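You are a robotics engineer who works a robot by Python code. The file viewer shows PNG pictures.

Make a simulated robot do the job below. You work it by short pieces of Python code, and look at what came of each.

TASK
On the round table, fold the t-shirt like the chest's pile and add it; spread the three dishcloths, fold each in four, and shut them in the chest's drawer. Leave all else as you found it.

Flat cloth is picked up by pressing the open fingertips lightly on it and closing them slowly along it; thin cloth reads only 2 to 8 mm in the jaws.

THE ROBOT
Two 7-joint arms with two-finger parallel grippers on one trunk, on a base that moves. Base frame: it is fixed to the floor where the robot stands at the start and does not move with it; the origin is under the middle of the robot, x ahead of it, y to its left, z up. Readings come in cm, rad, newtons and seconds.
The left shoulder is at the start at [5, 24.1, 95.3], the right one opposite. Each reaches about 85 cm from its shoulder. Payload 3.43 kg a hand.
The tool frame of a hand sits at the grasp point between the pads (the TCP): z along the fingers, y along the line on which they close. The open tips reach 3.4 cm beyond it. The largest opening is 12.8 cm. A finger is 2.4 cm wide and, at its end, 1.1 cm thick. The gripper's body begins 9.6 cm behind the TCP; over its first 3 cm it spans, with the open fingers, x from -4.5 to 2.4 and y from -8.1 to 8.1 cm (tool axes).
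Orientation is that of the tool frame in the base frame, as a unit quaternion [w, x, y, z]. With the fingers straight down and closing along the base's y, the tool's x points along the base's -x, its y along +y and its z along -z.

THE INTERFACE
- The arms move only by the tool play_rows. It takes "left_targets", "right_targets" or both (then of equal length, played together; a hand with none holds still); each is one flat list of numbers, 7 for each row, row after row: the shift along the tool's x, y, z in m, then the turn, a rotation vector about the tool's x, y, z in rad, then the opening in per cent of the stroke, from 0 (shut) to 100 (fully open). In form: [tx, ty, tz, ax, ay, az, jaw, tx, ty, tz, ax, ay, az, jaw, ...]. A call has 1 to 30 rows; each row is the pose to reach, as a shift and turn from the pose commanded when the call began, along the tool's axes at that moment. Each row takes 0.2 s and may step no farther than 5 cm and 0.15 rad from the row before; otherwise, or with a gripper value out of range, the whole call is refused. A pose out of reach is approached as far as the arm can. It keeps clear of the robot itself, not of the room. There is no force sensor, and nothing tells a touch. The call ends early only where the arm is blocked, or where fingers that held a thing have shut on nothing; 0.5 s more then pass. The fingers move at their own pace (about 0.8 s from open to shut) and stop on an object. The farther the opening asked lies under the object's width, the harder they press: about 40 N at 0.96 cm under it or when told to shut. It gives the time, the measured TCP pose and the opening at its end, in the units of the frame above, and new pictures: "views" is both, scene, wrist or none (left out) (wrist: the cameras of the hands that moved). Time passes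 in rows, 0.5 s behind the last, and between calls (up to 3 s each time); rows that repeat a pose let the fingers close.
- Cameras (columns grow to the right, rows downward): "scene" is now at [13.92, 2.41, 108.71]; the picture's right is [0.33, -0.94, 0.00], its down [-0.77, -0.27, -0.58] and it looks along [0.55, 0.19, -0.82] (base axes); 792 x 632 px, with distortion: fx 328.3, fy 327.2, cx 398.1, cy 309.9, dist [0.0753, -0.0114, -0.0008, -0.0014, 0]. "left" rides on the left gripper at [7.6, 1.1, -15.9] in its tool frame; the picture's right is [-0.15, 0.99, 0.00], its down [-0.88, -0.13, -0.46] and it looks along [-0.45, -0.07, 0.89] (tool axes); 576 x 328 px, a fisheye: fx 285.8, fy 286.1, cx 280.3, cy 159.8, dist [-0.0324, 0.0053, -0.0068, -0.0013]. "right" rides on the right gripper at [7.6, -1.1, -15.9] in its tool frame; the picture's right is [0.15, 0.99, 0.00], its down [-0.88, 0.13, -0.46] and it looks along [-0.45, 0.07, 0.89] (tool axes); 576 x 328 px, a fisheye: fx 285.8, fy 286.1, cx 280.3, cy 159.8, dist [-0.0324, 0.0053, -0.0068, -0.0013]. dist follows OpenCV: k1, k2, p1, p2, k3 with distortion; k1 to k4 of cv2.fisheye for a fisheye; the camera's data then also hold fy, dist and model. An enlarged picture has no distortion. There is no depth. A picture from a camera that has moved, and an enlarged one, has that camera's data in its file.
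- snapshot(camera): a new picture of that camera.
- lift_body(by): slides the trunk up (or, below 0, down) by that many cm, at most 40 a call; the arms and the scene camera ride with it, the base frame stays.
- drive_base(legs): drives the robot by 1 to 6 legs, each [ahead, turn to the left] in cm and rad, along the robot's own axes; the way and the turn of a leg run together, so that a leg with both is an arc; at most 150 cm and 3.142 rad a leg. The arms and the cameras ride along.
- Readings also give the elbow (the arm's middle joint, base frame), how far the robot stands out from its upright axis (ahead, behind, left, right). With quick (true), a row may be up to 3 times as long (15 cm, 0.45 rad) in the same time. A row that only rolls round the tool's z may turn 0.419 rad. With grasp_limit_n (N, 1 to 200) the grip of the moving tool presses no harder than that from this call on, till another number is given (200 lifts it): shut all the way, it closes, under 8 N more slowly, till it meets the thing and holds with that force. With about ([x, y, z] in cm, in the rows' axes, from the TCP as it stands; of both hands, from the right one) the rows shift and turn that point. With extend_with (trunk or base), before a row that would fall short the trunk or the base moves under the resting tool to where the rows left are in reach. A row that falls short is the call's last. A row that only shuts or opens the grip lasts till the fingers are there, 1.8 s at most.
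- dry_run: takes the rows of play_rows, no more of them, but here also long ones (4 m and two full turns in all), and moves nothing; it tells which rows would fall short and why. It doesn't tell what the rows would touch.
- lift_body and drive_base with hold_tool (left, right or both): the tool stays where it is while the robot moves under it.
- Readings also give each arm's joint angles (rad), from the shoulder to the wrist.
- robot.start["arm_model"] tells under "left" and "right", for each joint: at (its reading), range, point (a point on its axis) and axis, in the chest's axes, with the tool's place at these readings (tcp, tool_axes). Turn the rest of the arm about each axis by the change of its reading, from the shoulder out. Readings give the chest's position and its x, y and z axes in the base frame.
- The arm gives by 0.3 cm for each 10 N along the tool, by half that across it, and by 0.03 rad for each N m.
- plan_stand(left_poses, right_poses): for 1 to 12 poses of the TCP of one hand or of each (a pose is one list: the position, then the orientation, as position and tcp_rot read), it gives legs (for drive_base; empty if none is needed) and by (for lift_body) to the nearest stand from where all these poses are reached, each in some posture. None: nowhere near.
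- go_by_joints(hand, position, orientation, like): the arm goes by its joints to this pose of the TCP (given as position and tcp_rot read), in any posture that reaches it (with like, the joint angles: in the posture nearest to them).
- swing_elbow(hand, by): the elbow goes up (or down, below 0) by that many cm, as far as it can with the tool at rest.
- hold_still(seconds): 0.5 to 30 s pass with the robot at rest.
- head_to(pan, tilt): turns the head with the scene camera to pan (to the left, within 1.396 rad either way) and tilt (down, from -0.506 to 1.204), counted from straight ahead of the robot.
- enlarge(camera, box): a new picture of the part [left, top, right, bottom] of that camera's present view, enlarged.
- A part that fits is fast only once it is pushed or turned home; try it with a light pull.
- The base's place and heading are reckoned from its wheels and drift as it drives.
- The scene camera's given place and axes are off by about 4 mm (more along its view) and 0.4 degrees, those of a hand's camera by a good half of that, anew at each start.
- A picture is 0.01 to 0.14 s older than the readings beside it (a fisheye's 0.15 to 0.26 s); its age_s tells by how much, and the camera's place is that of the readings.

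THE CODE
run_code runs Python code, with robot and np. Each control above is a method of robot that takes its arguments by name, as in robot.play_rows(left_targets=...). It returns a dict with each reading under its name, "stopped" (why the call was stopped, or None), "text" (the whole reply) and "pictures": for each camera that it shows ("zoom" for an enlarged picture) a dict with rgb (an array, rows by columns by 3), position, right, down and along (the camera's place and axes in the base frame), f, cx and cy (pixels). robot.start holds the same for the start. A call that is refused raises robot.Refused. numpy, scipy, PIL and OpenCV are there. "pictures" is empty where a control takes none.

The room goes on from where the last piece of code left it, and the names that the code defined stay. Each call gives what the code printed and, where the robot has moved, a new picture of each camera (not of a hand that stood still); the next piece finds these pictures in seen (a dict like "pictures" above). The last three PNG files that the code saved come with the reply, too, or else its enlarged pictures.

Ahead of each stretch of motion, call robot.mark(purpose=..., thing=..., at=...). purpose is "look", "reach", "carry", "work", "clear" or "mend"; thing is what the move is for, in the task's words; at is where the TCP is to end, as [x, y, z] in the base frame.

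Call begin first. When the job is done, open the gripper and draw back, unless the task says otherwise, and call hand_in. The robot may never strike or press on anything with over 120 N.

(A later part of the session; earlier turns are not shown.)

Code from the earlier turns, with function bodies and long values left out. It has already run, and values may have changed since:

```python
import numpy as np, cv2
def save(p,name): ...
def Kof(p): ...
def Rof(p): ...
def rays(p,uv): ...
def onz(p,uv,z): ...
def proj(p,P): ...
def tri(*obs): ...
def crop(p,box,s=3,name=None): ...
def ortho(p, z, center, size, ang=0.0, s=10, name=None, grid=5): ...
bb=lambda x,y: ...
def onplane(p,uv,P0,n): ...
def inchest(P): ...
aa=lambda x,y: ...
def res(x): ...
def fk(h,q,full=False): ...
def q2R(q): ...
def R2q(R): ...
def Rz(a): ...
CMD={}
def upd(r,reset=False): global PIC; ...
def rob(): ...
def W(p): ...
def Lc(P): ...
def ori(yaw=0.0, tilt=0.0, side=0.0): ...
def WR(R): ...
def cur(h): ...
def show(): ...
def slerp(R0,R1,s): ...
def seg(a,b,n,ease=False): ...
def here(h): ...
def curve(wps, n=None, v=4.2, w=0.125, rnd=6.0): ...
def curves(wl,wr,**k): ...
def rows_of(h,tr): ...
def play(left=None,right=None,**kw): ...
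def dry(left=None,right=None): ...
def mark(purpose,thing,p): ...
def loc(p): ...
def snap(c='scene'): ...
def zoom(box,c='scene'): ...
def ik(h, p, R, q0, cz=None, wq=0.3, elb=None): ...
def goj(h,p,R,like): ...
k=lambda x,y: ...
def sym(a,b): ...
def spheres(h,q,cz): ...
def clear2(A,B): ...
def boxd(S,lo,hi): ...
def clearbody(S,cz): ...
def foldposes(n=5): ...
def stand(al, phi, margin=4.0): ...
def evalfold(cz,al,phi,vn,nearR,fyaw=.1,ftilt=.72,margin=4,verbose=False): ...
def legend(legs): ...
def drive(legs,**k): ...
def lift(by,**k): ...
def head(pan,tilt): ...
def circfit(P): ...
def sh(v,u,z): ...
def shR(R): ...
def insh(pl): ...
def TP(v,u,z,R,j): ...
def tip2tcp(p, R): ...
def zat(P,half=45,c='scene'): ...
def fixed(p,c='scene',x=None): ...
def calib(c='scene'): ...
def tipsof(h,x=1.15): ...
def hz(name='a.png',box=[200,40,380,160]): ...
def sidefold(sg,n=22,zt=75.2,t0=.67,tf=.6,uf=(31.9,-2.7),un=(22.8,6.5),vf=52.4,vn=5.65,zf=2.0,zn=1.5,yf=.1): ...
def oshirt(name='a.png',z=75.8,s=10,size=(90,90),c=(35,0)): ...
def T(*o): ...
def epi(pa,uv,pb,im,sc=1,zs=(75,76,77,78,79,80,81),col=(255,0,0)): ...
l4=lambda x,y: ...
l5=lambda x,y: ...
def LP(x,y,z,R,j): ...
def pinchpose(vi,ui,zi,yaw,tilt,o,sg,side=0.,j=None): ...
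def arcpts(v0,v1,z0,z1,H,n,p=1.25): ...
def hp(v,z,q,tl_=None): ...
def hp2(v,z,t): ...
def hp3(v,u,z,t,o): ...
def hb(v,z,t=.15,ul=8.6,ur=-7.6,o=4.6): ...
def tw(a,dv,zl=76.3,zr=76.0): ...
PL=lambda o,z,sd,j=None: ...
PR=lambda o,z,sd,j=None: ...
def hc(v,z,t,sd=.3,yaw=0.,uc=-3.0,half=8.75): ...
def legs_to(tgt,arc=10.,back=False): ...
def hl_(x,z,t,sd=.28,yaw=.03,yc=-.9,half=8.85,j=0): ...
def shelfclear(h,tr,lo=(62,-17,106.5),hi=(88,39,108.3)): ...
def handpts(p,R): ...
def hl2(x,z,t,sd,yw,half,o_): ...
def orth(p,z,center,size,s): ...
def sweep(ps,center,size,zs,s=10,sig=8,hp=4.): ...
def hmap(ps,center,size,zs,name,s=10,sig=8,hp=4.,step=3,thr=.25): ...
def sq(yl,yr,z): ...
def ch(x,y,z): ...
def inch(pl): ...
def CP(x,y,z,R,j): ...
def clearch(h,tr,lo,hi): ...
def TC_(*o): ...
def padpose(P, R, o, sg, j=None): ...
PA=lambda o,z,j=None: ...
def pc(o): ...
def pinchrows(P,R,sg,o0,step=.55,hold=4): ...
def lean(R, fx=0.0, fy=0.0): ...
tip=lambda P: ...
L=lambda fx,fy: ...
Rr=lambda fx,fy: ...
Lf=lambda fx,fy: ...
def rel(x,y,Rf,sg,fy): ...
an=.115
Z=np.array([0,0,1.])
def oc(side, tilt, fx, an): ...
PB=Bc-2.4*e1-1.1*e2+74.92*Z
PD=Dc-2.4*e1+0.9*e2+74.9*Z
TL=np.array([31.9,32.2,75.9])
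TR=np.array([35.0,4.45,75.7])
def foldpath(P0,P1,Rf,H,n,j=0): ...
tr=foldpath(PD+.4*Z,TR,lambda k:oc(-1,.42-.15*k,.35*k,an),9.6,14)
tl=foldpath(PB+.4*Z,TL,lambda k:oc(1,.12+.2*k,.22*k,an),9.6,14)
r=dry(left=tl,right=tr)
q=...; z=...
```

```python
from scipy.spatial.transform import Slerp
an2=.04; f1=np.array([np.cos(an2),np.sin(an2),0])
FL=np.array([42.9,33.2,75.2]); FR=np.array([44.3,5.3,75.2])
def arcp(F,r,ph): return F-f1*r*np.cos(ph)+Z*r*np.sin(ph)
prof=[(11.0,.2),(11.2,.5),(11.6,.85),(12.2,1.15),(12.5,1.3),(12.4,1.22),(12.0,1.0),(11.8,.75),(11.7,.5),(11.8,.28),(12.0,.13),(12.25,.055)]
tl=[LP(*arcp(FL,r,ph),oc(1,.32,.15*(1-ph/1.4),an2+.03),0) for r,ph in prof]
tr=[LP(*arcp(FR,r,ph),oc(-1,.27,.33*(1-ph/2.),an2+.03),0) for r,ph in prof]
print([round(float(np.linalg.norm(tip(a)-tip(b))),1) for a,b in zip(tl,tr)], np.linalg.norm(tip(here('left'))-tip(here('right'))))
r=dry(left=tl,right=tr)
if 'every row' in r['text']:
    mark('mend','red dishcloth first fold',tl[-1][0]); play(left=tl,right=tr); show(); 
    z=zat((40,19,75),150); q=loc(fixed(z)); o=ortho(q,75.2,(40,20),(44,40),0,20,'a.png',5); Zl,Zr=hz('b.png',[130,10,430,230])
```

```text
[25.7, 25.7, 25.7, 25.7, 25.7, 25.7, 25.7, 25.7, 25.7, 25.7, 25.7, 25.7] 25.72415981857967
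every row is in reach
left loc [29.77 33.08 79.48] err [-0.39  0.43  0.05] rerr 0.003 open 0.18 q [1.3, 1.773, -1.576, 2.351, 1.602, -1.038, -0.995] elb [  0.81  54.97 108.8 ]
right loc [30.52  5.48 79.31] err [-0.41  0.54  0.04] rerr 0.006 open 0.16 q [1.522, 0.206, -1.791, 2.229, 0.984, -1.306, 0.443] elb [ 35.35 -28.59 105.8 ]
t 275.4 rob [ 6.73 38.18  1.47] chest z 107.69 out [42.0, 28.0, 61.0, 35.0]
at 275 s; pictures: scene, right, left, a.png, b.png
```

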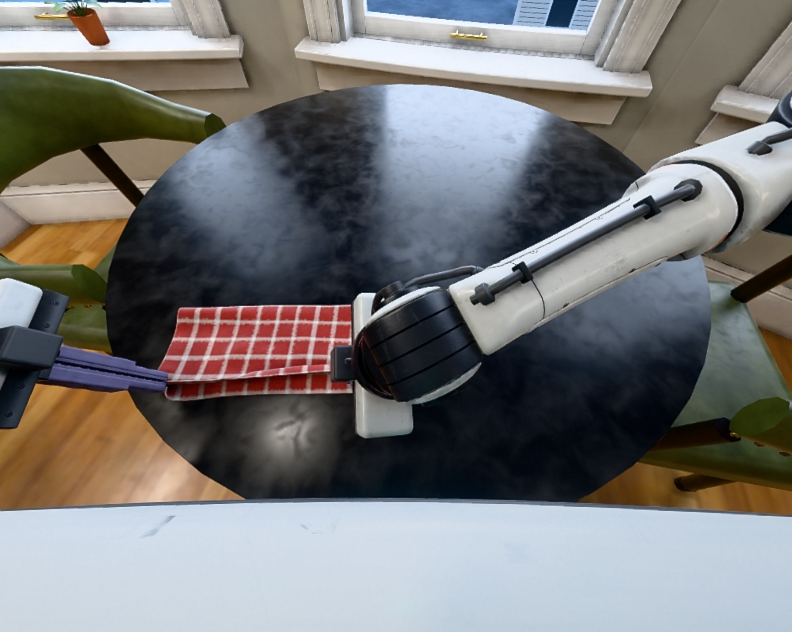

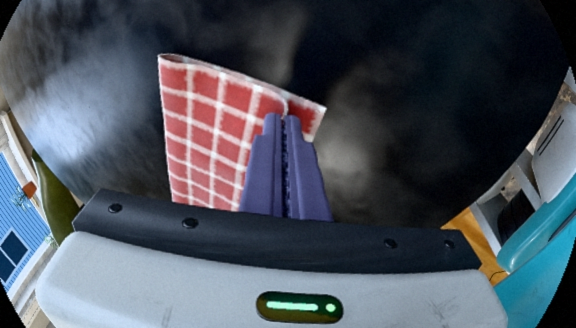

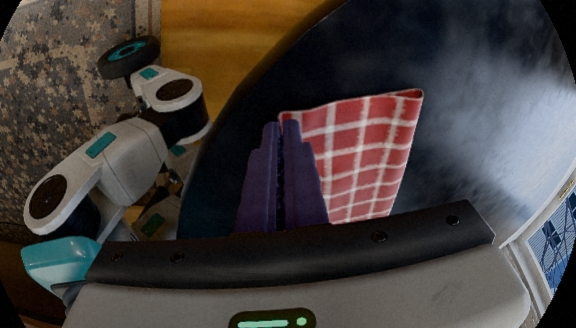

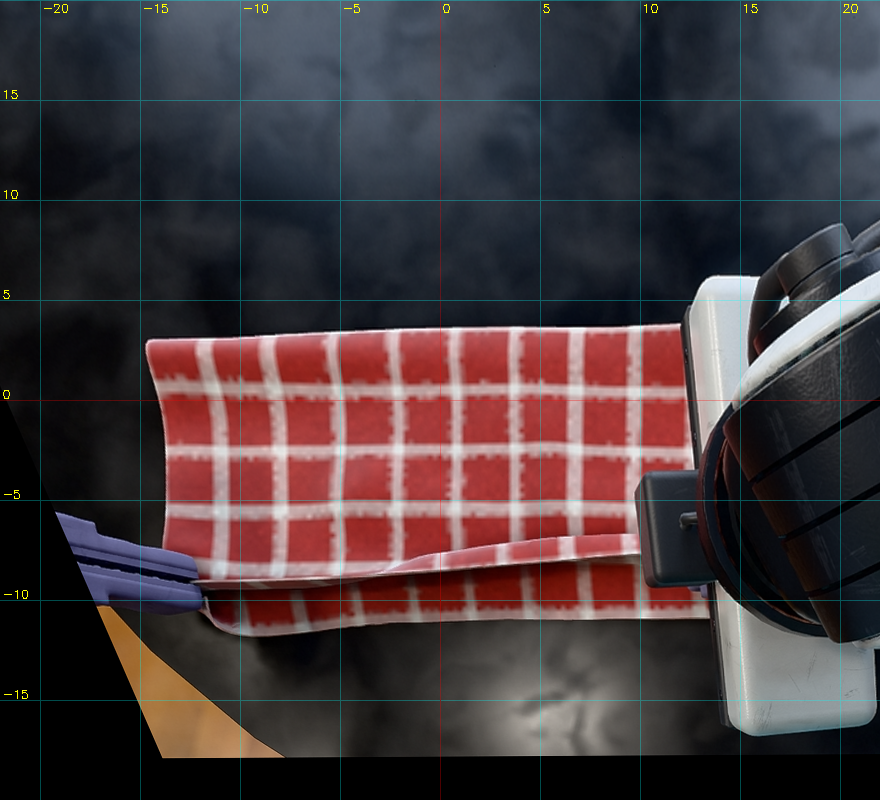

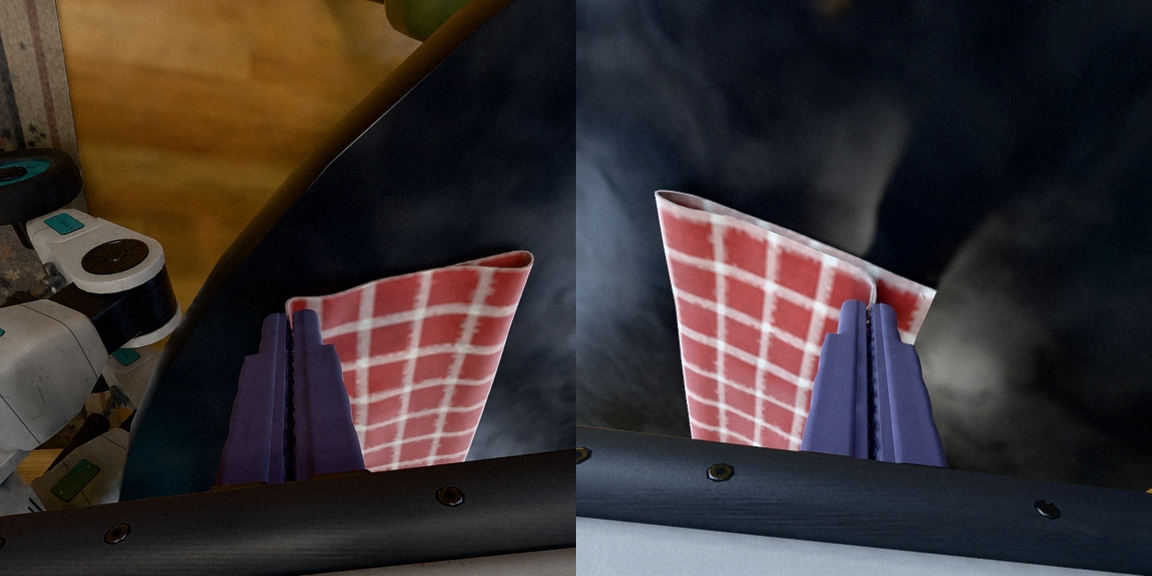

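```python
for h in CMD: CMD[h]=(CMD[h][0]-np.array([.48,.21,0]),CMD[h][1])
show()
def lowtip(h):
    p,R=cur(h); s=np.clip(R[2,0]/0.15,-1,1); return p+R[:,2]*3.4-R[:,0]*1.15*s
pl_,pr_=lowtip('left'),lowtip('right'); print(pl_,pr_)
def rel2(P,side,tilt,fx0,sg,d=2.6,z=75.7):
    P=np.array([P[0],P[1],z]); out=[padpose(P,oc(side,tilt,fx0*k,.07),o,sg) for o,k in ((1.3,.6),(2.0,.3))]
    out+=[padpose(P-[x,0,0],oc(side,tilt,0,.07),2.2,sg) for x in np.linspace(d/3,d,3)]
    return out
tl=rel2(pl_,1,.34,.15,1,2.2); tr=rel2(pr_,-1,.27,.33,-1,3.0)
a,b=curves([tl[-1],(tl[-1][0]+[0,0,6],tl[-1][1],pc(3)),LP(36,24,87,lean(ori(-.8,0),.1,-.2),pc(4))],[tr[-1],(tr[-1][0]+[0,-1,6],tr[-1][1],pc(3)),LP(36,-16,88,lean(ori(1.0,0),.1,.2),pc(3))],v=3.5,w=.13,rnd=3)
tl+=a; tr+=b
r=dry(left=tl,right=tr); print(len(tl))
if 'every row' in r['text']:
    mark('clear','red dishcloth',tl[-1][0]); play(left=tl,right=tr); show()
    z=zat((38,19,75),150); q=loc(fixed(z)); o=ortho(q,75.3,(38,20),(44,30),0,20,'a.png',5)
```

```text
left loc [29.77 33.08 79.48] err [-0.14 -0.03  0.05] rerr 0.003 open 0.18 q [1.3, 1.773, -1.576, 2.351, 1.602, -1.038, -0.995] elb [  0.81  54.97 108.8 ]
right loc [30.52  5.48 79.31] err [-0.16  0.09  0.04] rerr 0.006 open 0.16 q [1.522, 0.206, -1.791, 2.229, 0.984, -1.306, 0.443] elb [ 35.35 -28.59 105.8 ]
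t 275.4 rob [ 6.73 38.18  1.47] chest z 107.69 out [42.0, 28.0, 61.0, 35.0]
[30.42 33.17 75.87] [31.82  5.27 75.87]
every row is in reach
14
left loc [36.32 23.88 90.65] err [-0.13  0.01  0.09] rerr 0.003 open 4.07 q [1.517, 1.234, -1.286, 2.248, 1.721, -1.538, 0.23] elb [ 17.09  52.83 107.6 ]
right loc [ 36.09 -15.74  91.63] err [-0.18 -0.    0.06] rerr 0.005 open 2.97 q [1.719, 0.969, -1.477, 2.244, 1.735, -1.464, 0.288] elb [ 23.62 -48.51 110.7 ]
t 278.8 rob [ 6.73 38.18  1.47] chest z 107.72 out [42.0, 28.0, 59.0, 55.0]
at 279 s; pictures: scene, right, left, a.png
```

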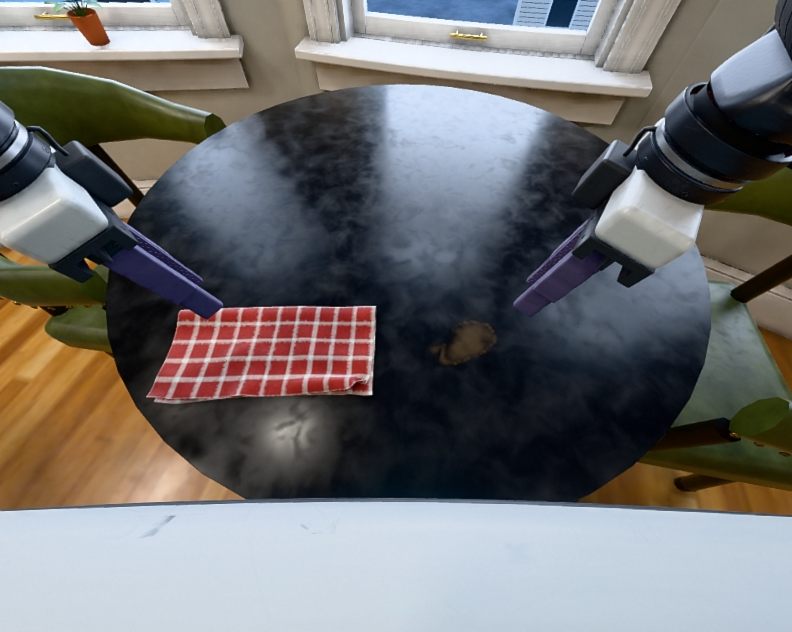

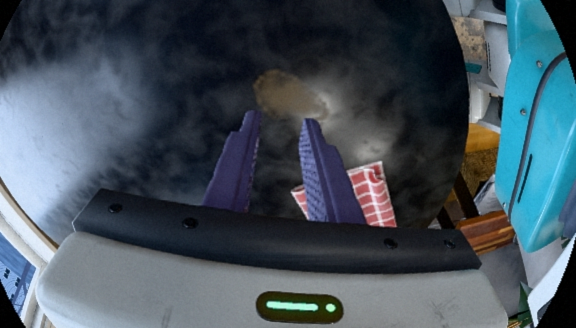

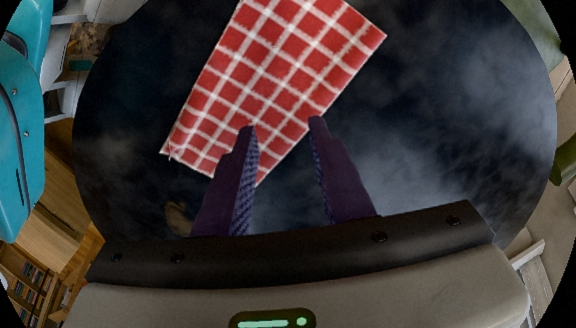

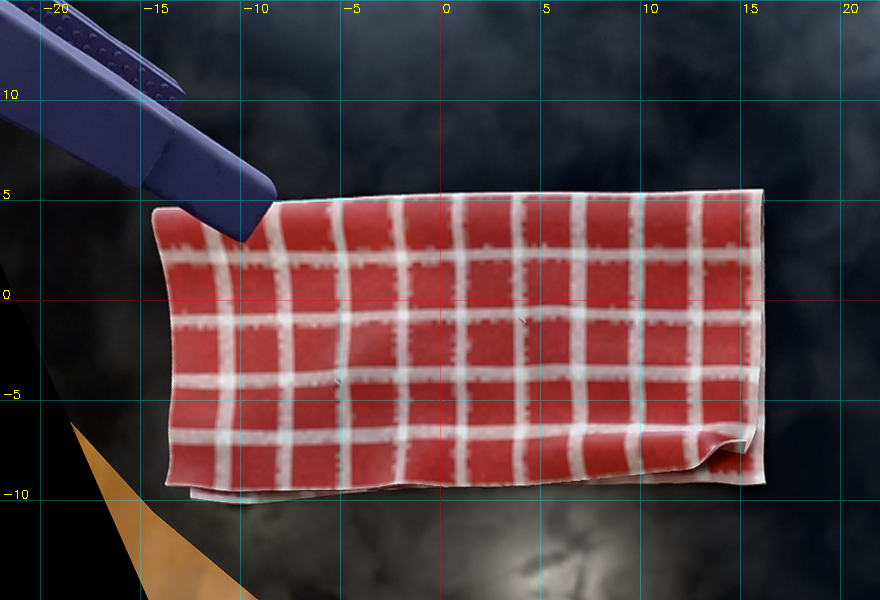

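```python
RG=lean(ori(0,.1),0,.035); PG=np.array([35.6,6.5,75.03])
t=curve([here('left'),padpose(PG+[0,1,6],RG,4.,1),padpose(PG+2*Z,RG,4.,1)],v=3.2,w=.12,rnd=3)+[padpose(PG+dz*Z,RG,4.,1) for dz in(.6,0)]+pinchrows(PG,RG,1,4.)
r=dry(left=t); print(len(t))
if 'every row' in r['text']:
    mark('reach','red dishcloth end',t[-1][0]); play(left=t); show()
    z=zat((38,19,75),150); q=loc(fixed(z)); o=ortho(q,75.3,(38,20),(44,30),0,20,'a.png',5); save(zoom([170,10,410,200],'left')['rgb'],'b.png')
```

```text
every row is in reach
20
left loc [35.98  6.23 78.72] err [-0.04 -0.05  0.2 ] rerr 0.002 open 0.21 q [1.414, 0.44, -1.599, 2.065, 1.302, -1.593, 1.63] elb [ 33.44  35.54 103.  ]
right loc [ 36.07 -15.72  91.62] err [-0.2   0.    0.05] rerr 0.003 open 2.97 q [1.723, 0.967, -1.473, 2.243, 1.738, -1.468, 0.29] elb [ 23.62 -48.5  110.7 ]
t 282.9 rob [ 6.74 38.18  1.47] chest z 107.56 out [42.0, 28.0, 41.0, 55.0]
at 283 s; pictures: scene, left, a.png, b.png
```

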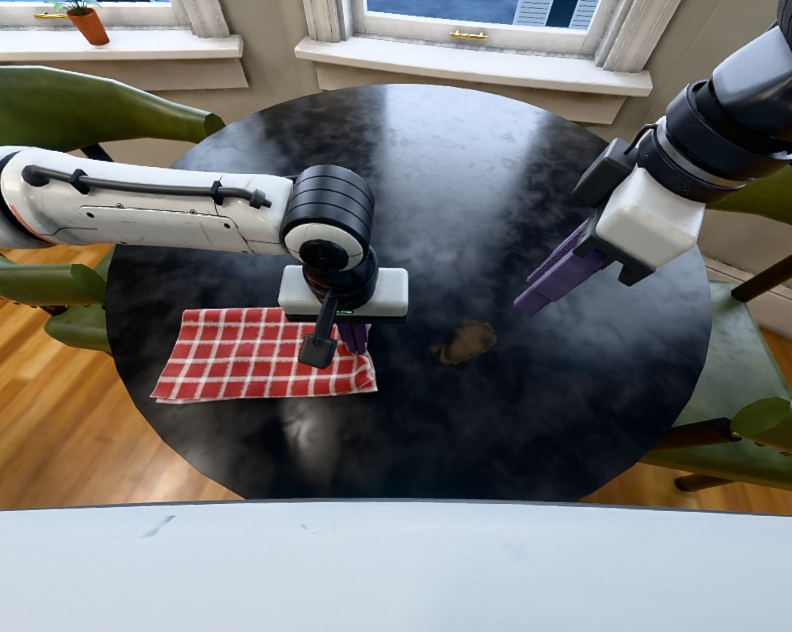

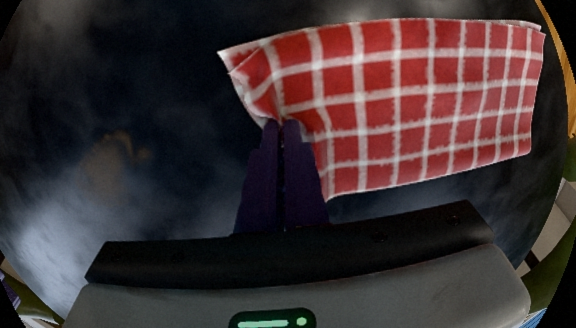

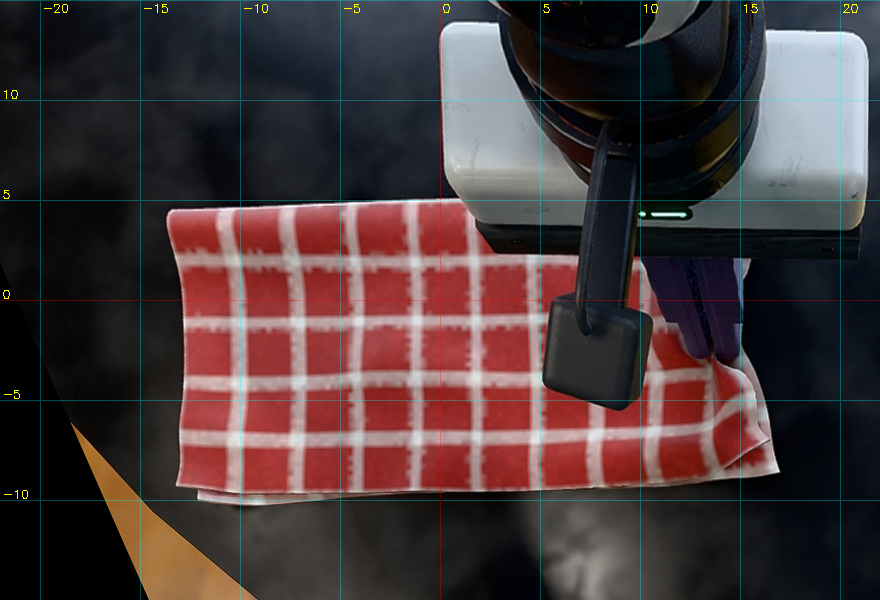

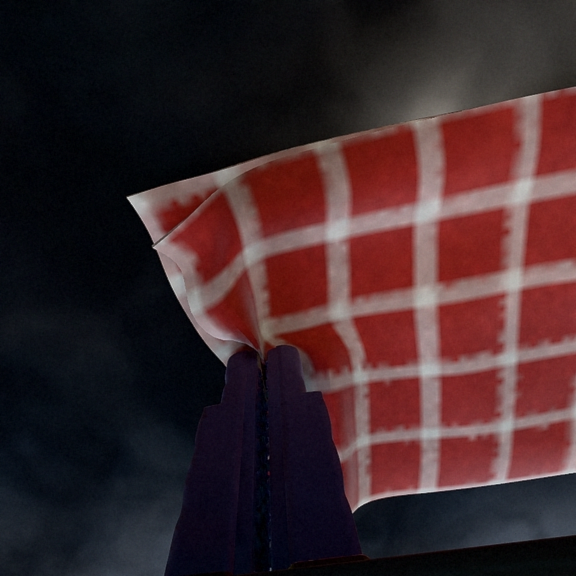

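```python
save(zoom([315,315,405,400])['rgb'],'a.png'); 
pr=snap('right'); uv=proj(fixed(pr,'right'),W((36,6,76))); print(uv)
uv=np.ravel(uv); save(zoom([uv[0]-45,uv[1]-45,uv[0]+45,uv[1]+45],'right')['rgb'],'b.png'); save(zoom([240,85,320,150],'left')['rgb'],'c.png')
```

```text
[340.93 190.04]
at 283 s; pictures: a.png, b.png, c.png
```

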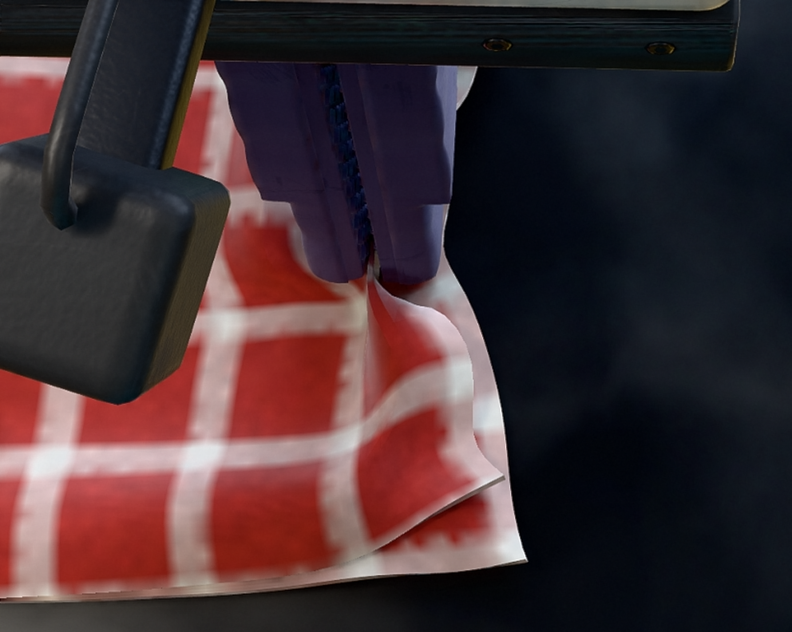

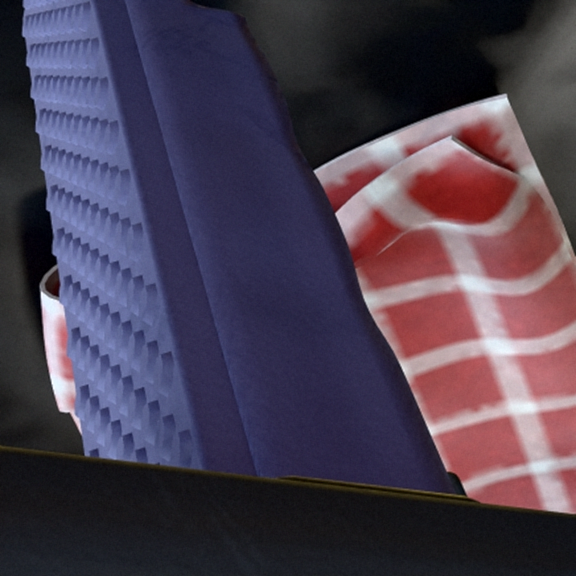

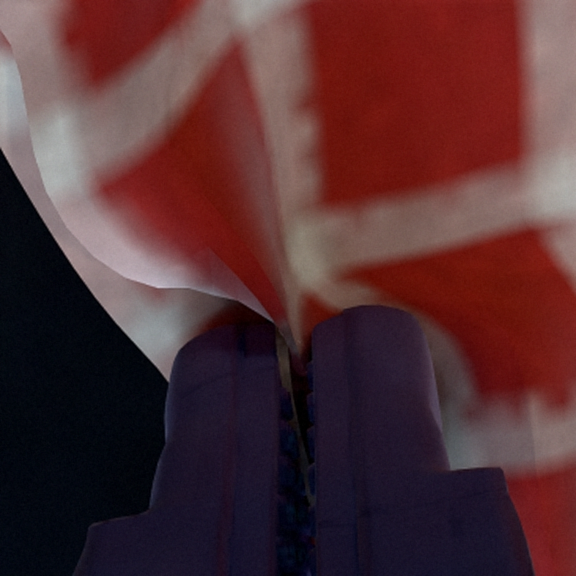

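```python
Rl=lambda o,d=.17:lean(ori(0,.1),0,min(d/(o+.8),.085))
PG=np.array([35.6,6.6,75.0])
t=[padpose(PG,Rl(o,.1),o,1) for o in (1.3,2.1,2.9,3.7,4.5)]+[padpose(PG-.07*Z,Rl(4.5),4.5,1)]
mark('mend','red dishcloth end',t[-1][0]); play(left=t); show()
save(zoom([315,315,405,400])['rgb'],'a.png'); save(zoom([200,60,350,170],'left')['rgb'],'c.png')
```

```text
left loc [35.92  4.28 78.69] err [-0.1   0.04  0.34] rerr 0.013 open 4.53 q [1.417, 0.382, -1.607, 2.03, 1.3, -1.581, 1.658] elb [ 34.1   33.78 103.1 ]
right loc [ 36.05 -15.71  91.62] err [-0.21  0.02  0.05] rerr 0.003 open 2.97 q [1.721, 0.967, -1.475, 2.244, 1.737, -1.466, 0.29] elb [ 23.61 -48.52 110.7 ]
t 284.3 rob [ 6.73 38.19  1.47] chest z 107.67 out [42.0, 28.0, 39.0, 54.0]
at 284 s; pictures: scene, left, a.png, c.png
```

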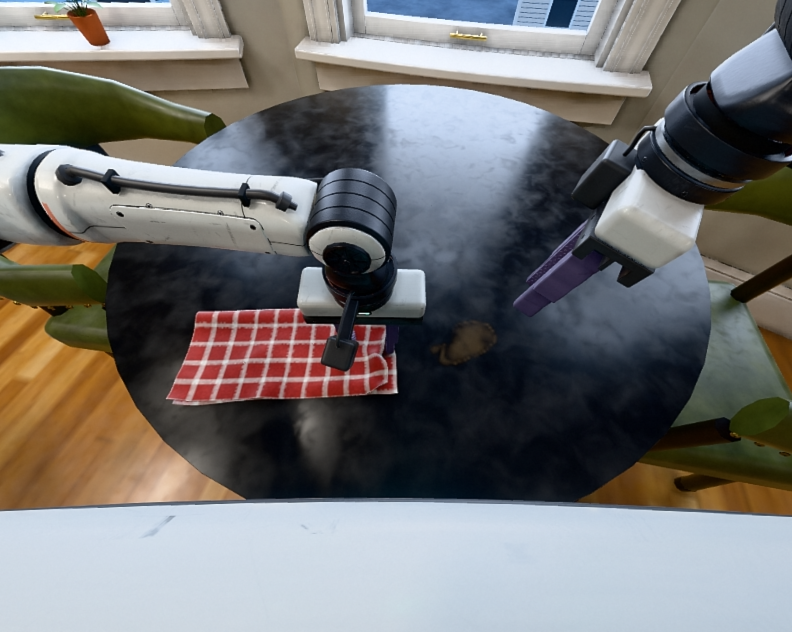

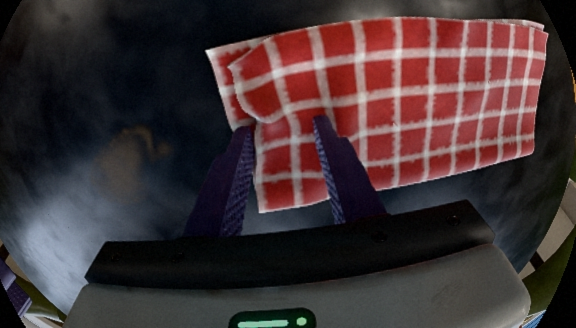

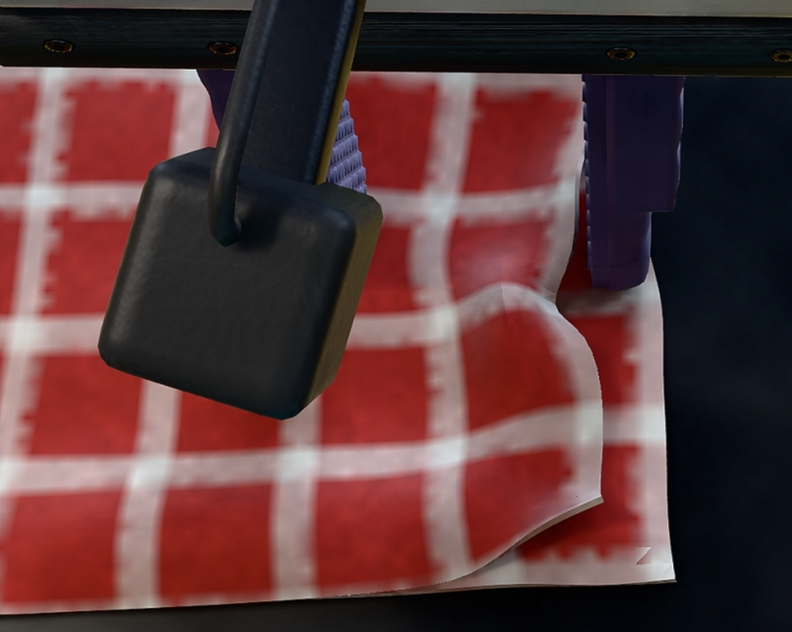

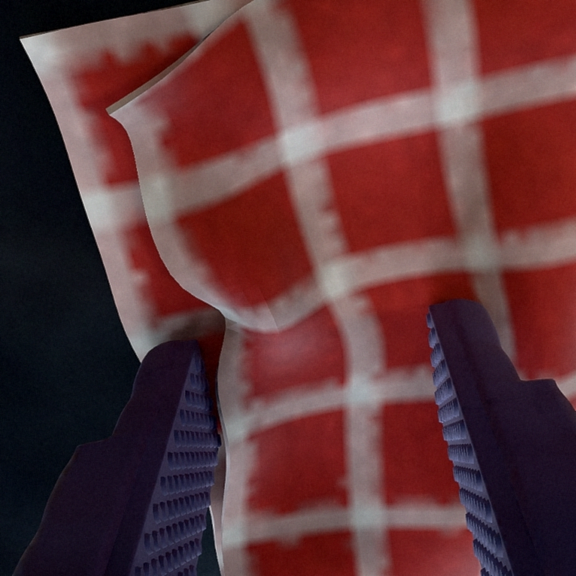

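```python
q=loc(fixed(snap())); print(onz(q,(397,393),75.2),onz(q,(395,352),75.2))
PG2=np.array([35.6,4.0,74.9])
t=[padpose(PG+1.0*Z,Rl(4.5),4.5,1),padpose(PG2+[0,.8,1.4],Rl(4.4),4.4,1),padpose(PG2+.7*Z,Rl(4.3),4.3,1),padpose(PG2,Rl(4.3),4.3,1)]
t+=[padpose(PG2,Rl(o),o,1) for o in (3.7,3.2,2.7,2.2,1.75,1.3)]+[padpose(PG2,Rl(1.3),o,1,0) for o in (.8,.35,.25,.25)]
mark('mend','red dishcloth end',t[-1][0]); play(left=t); show()
save(zoom([325,315,415,400])['rgb'],'a.png'); save(zoom([200,60,350,170],'left')['rgb'],'c.png')
```

```text
[29.07  0.31 75.2 ] [35.32  0.66 75.2 ]
left loc [35.89  3.49 78.67] err [-0.13 -0.11  0.29] rerr 0.004 open 0.21 q [1.424, 0.309, -1.616, 1.977, 1.312, -1.635, 1.676] elb [ 34.73  31.63 103.2 ]
right loc [ 36.06 -15.73  91.63] err [-0.21  0.    0.06] rerr 0.003 open 2.97 q [1.721, 0.967, -1.475, 2.244, 1.737, -1.464, 0.29] elb [ 23.62 -48.51 110.7 ]
t 287.3 rob [ 6.73 38.18  1.47] chest z 107.67 out [42.0, 28.0, 37.0, 55.0]
at 287 s; pictures: scene, left, a.png, c.png
```

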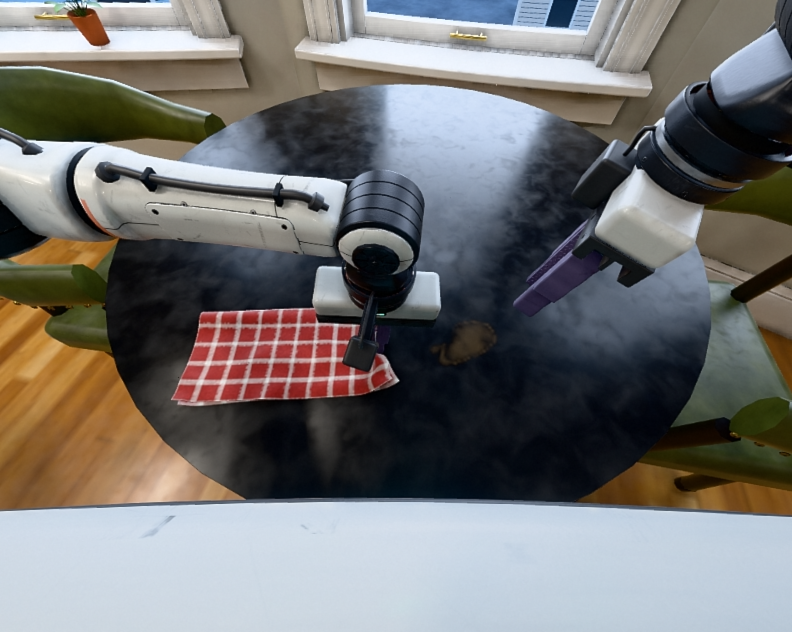

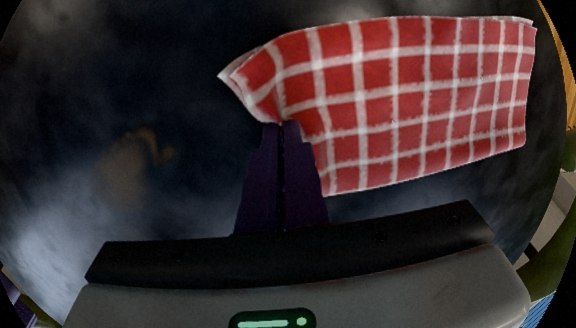

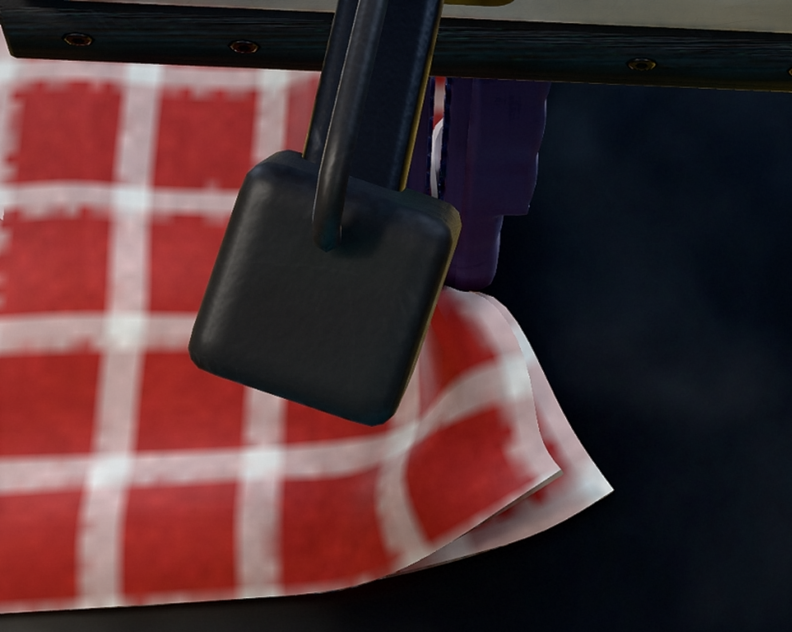

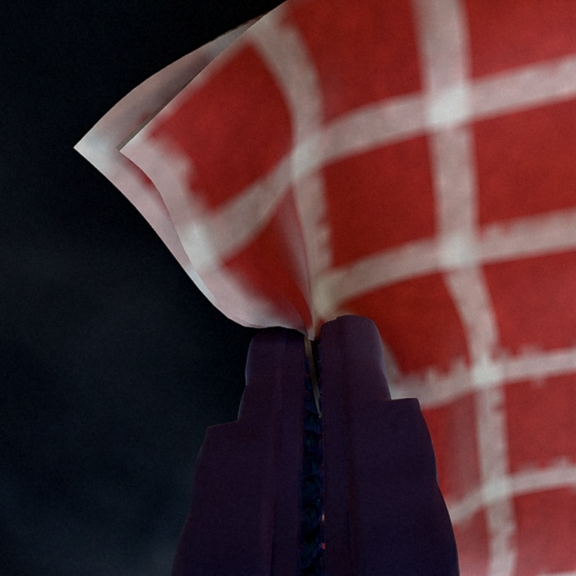

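```python
z=zat((38,19,75),150); q=loc(fixed(z)); o=ortho(q,75.3,(38,20),(44,30),0,20,'a.png',5)
q=loc(fixed(snap())); print(onz(q,(172,400),75.4),onz(q,(201,312),75.6),onz(q,(178,405),75.2),onz(q,(310,308),75.6))
```

```text
[28.22 30.18 75.4 ] [41.96 30.91 75.6 ] [27.61 29.3  75.2 ] [42.84 14.35 75.6 ]
at 287 s; pictures: a.png
```

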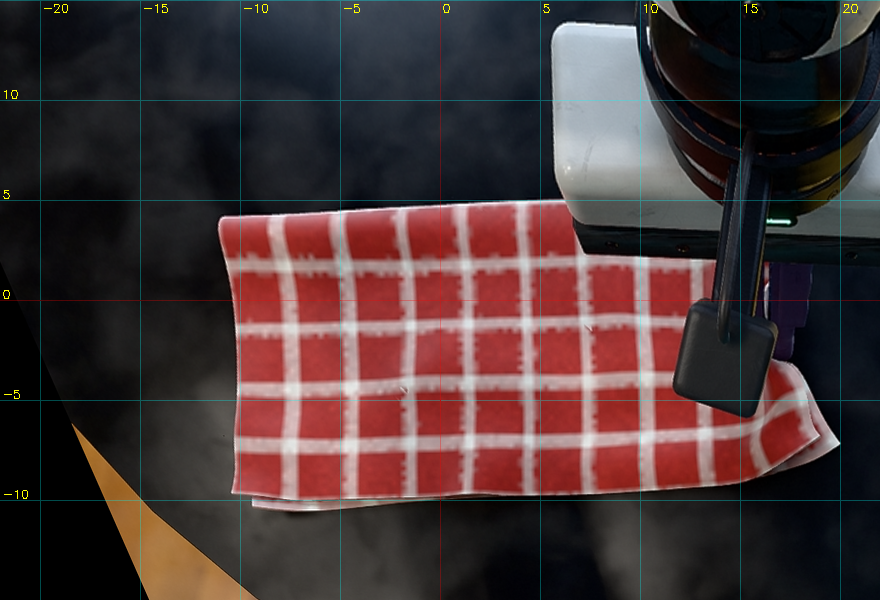

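```python
F=np.array([35.2,15.6,75.3]); g=np.array([-.035,1,0])
def arc2(r,ph): return F-g*r*np.cos(ph)+Z*r*np.sin(ph)
prof=[(11.5,.07),(11.0,.27),(10.8,.55),(11.0,.87),(11.6,1.17),(12.2,1.45),(12.5,1.72),(12.3,1.98),(11.9,2.25),(11.6,2.5),(11.5,2.72),(11.5,2.9),(11.55,3.0),(11.6,3.06)]
fy=[.05,.05,.05,.03,0,-.05,-.12,-.22,-.32,-.42,-.5,-.56,-.6,-.6]
t=[LP(*arc2(r_,ph),lean(ori(0,.1),0,f),0) for (r_,ph),f in zip(prof,fy)]
r=dry(left=t)
if 'every row' in r['text']:
    mark('work','red dishcloth second fold',t[-1][0]); play(left=t); show()
    z=zat((36,22,75),110); q=loc(fixed(z)); o=ortho(q,75.6,(36,22),(30,24),0,28,'a.png',2); save(zoom([130,0,430,220],'left')['rgb'],'b.png')
```

```text
every row is in reach
left loc [35.03 29.17 79.21] err [-0.05  0.07  0.08] rerr 0.006 open 0.18 q [1.075, 1.569, -1.391, 2.075, 1.97, -0.956, 0.314] elb [  6.92  55.16 107.1 ]
right loc [ 36.08 -15.72  91.62] err [-0.19  0.02  0.05] rerr 0.003 open 2.97 q [1.719, 0.969, -1.477, 2.244, 1.733, -1.464, 0.29] elb [ 23.62 -48.51 110.8 ]
t 290.5 rob [ 6.73 38.18  1.47] chest z 107.74 out [42.0, 28.0, 61.0, 55.0]
at 291 s; pictures: scene, left, a.png, b.png
```

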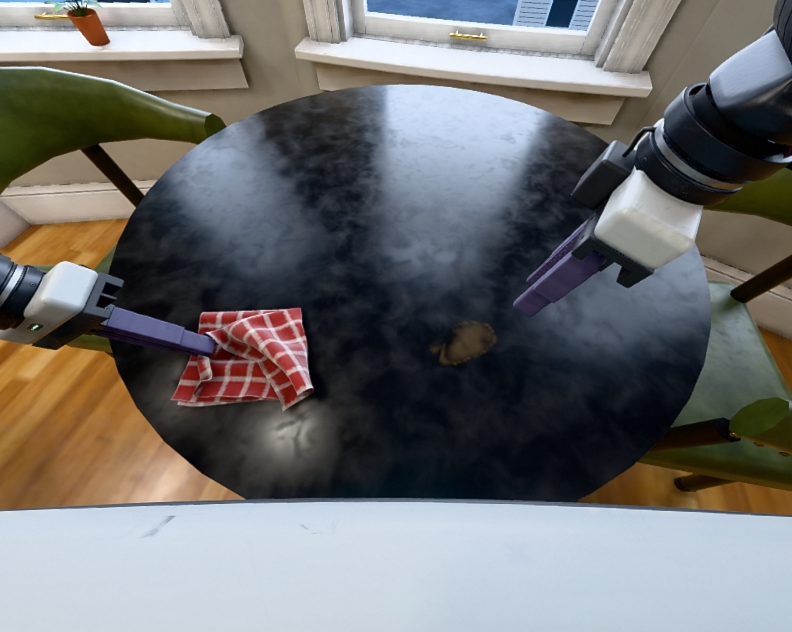

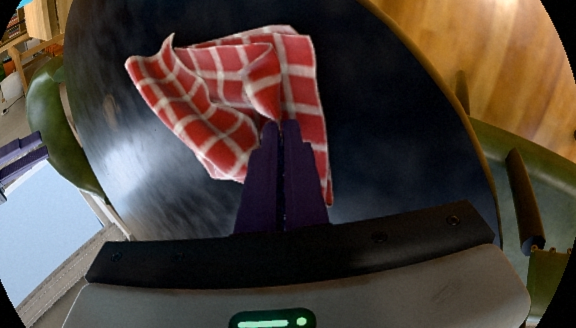

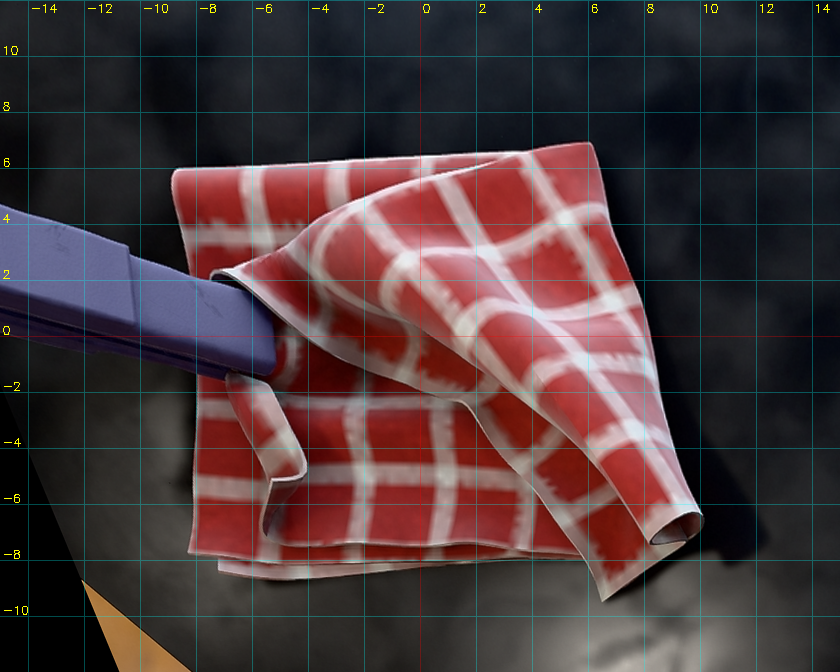

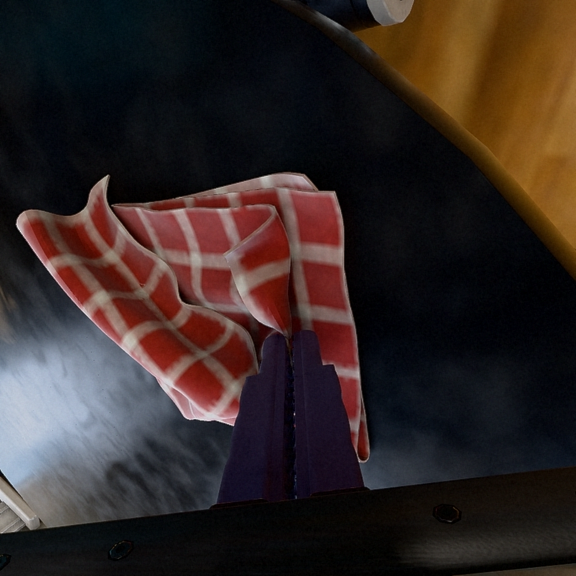

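```python
zs=zoom([230,300,350,420]); save(zs['rgb'],'a.png'); zl=zoom([115,15,275,175],'left'); save(zl['rgb'],'b.png')
pr=snap('right'); uv=np.ravel(proj(fixed(pr,'right'),W((31,16,77)))); print(uv); zr=zoom([uv[0]-50,uv[1]-50,uv[0]+50,uv[1]+50],'right'); save(zr['rgb'],'c.png')
```

```text
[383.91 221.76]
at 291 s; pictures: a.png, b.png, c.png
```

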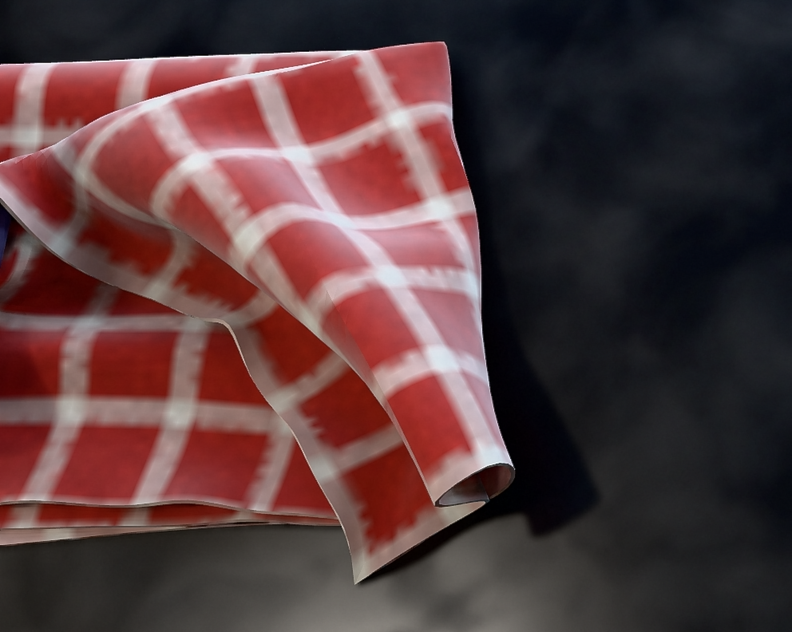

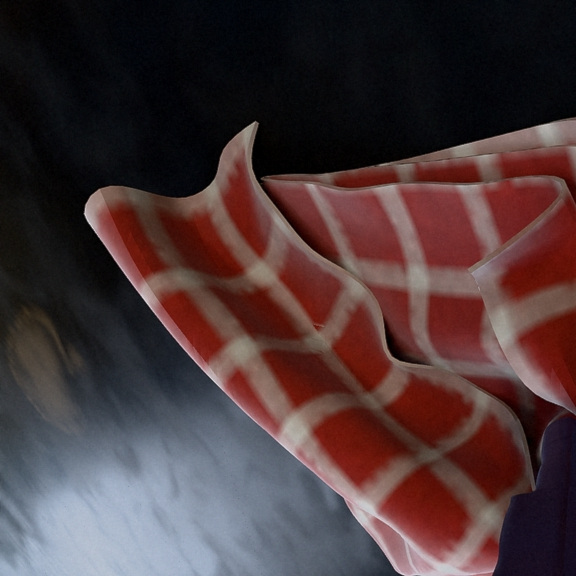

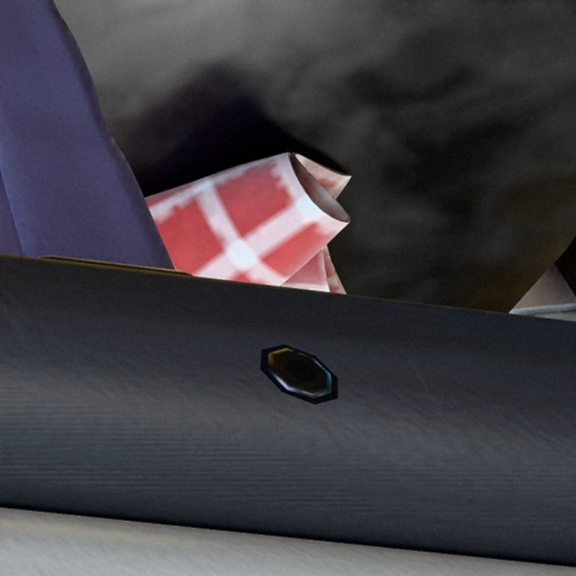

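```python
S_=loc(fixed(zs)); L_=loc(fixed(zl,'left')); R_=loc(fixed(zr,'right'))
print('C',tri((S_,(357,584)),(L_,(256,122)),(R_,(351,177))))
print('kink',tri((S_,(228,324)),(L_,(392,357))))
print('line1',tri((S_,(320,470)),(L_,(278,228))), tri((S_,(283,400)),(L_,(360,285))))
print('loop',tri((S_,(436,504)),(L_,(87,205)),(R_,(349,220))))
print('fold near',tri((S_,(340,525)),(L_,(262,178))))
```

```text
C (array([26.79, 15.63, 74.85]), [0.1, 0.06, 0.1])
kink (array([33.26, 20.06, 76.19]), [0.08, 0.08])
line1 (array([29.38, 16.77, 76.16]), [0.09, 0.09]) (array([31.45, 18.47, 75.29]), [0.07, 0.07])
loop (array([27.8 , 12.58, 78.91]), [0.33, 0.32, 0.21])
fold near (array([28.09, 16.13, 75.68]), [0.09, 0.09])
at 291 s; pictures: none, as the robot has not moved
```

```python
P0=lowtip('left'); R0=cur('left')[1]; print(P0)
P0=np.array([P0[0],P0[1],75.75])
t=[padpose(P0,R0,1.3,1),padpose(P0,R0,1.4,1)]+[padpose(P0+[0,d,0],lean(ori(0,.1),0,f),1.4,1) for d,f in((1.2,-.55),(2.6,-.5),(4,-.45))]
RCc=oc(1,.08,-.01,.1); PCc=np.array([28.35,15.5,74.93])
t+=curve([t[-1],(t[-1][0]+[0,0,7],lean(ori(-.3,.1),0,-.35),pc(2)),padpose(PCc+[0,3,10],oc(1,.15,0,.3),3.,1),padpose(PCc+[0,0,5.5],RCc,3.,1)],v=3.5,w=.135,rnd=3)
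r=dry(left=t); print(len(t))
if 'every row' in r['text']:
    mark('mend','red dishcloth loose corner',t[-1][0]); play(left=t); show()
    z=zat((36,22,75),110); q=loc(fixed(z)); o=ortho(q,75.4,(34,22),(30,24),0,28,'a.png',2); zl=zoom([130,0,430,220],'left'); save(zl['rgb'],'b.png')
```

```text
[34.8  27.16 76.29]
left hand would fall short: row 16 (row 16: joint 4 at its end (1 is at the shoulder); short by 2.0 cm and 0.122 rad; another posture of the arm reaches the last pose; with extend_with the robot looks for a place from which the rows are in reach)
18
at 291 s; pictures: scene
```

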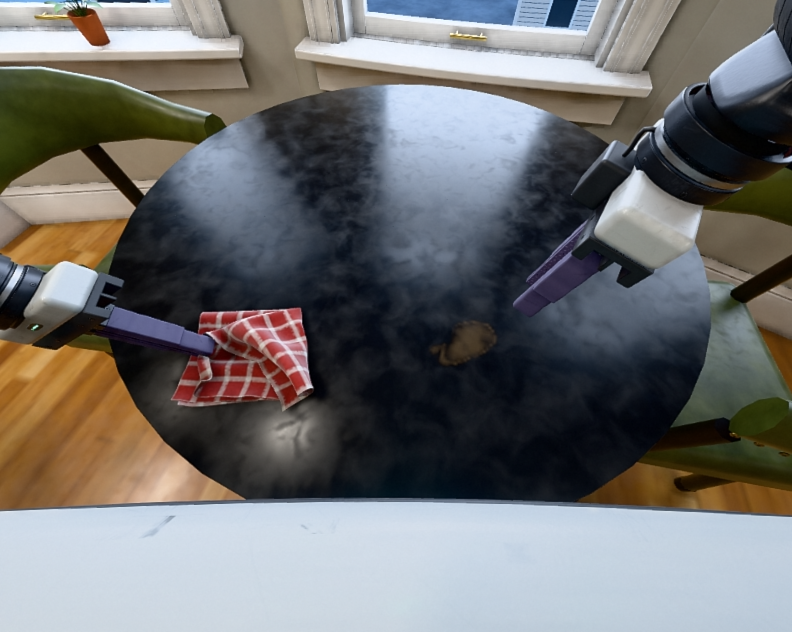

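```python
t=t[:5]
mark('clear','red dishcloth',t[-1][0]); play(left=t)
mark('mend','red dishcloth loose corner',t[-1][0]+[0,0,14]); r=lift(14); print(r['stopped']); show()
z=zat((36,22,75),90); q=loc(fixed(z)); o=ortho(q,75.4,(34,22),(30,24),0,28,'a.png',2); zl=zoom([130,0,430,220],'left'); save(zl['rgb'],'b.png')
```

```text
None
left loc [35.06 32.11 93.2 ] err [0. 0. 0.] rerr 0.000 open 1.38 q [1.15, 1.585, -1.408, 2.091, 1.831, -1.054, 0.405] elb [  6.5   55.22 121.3 ]
right loc [ 36.1  -15.68 105.55] err [0. 0. 0.] rerr 0.000 open 2.97 q [1.73, 0.967, -1.489, 2.243, 1.737, -1.459, 0.288] elb [ 23.61 -48.52 124.9 ]
t 294.5 rob [ 6.73 38.19  1.47] chest z 121.66 out [42.0, 28.0, 61.0, 54.0]
at 295 s; pictures: scene, right, left, a.png, b.png
```

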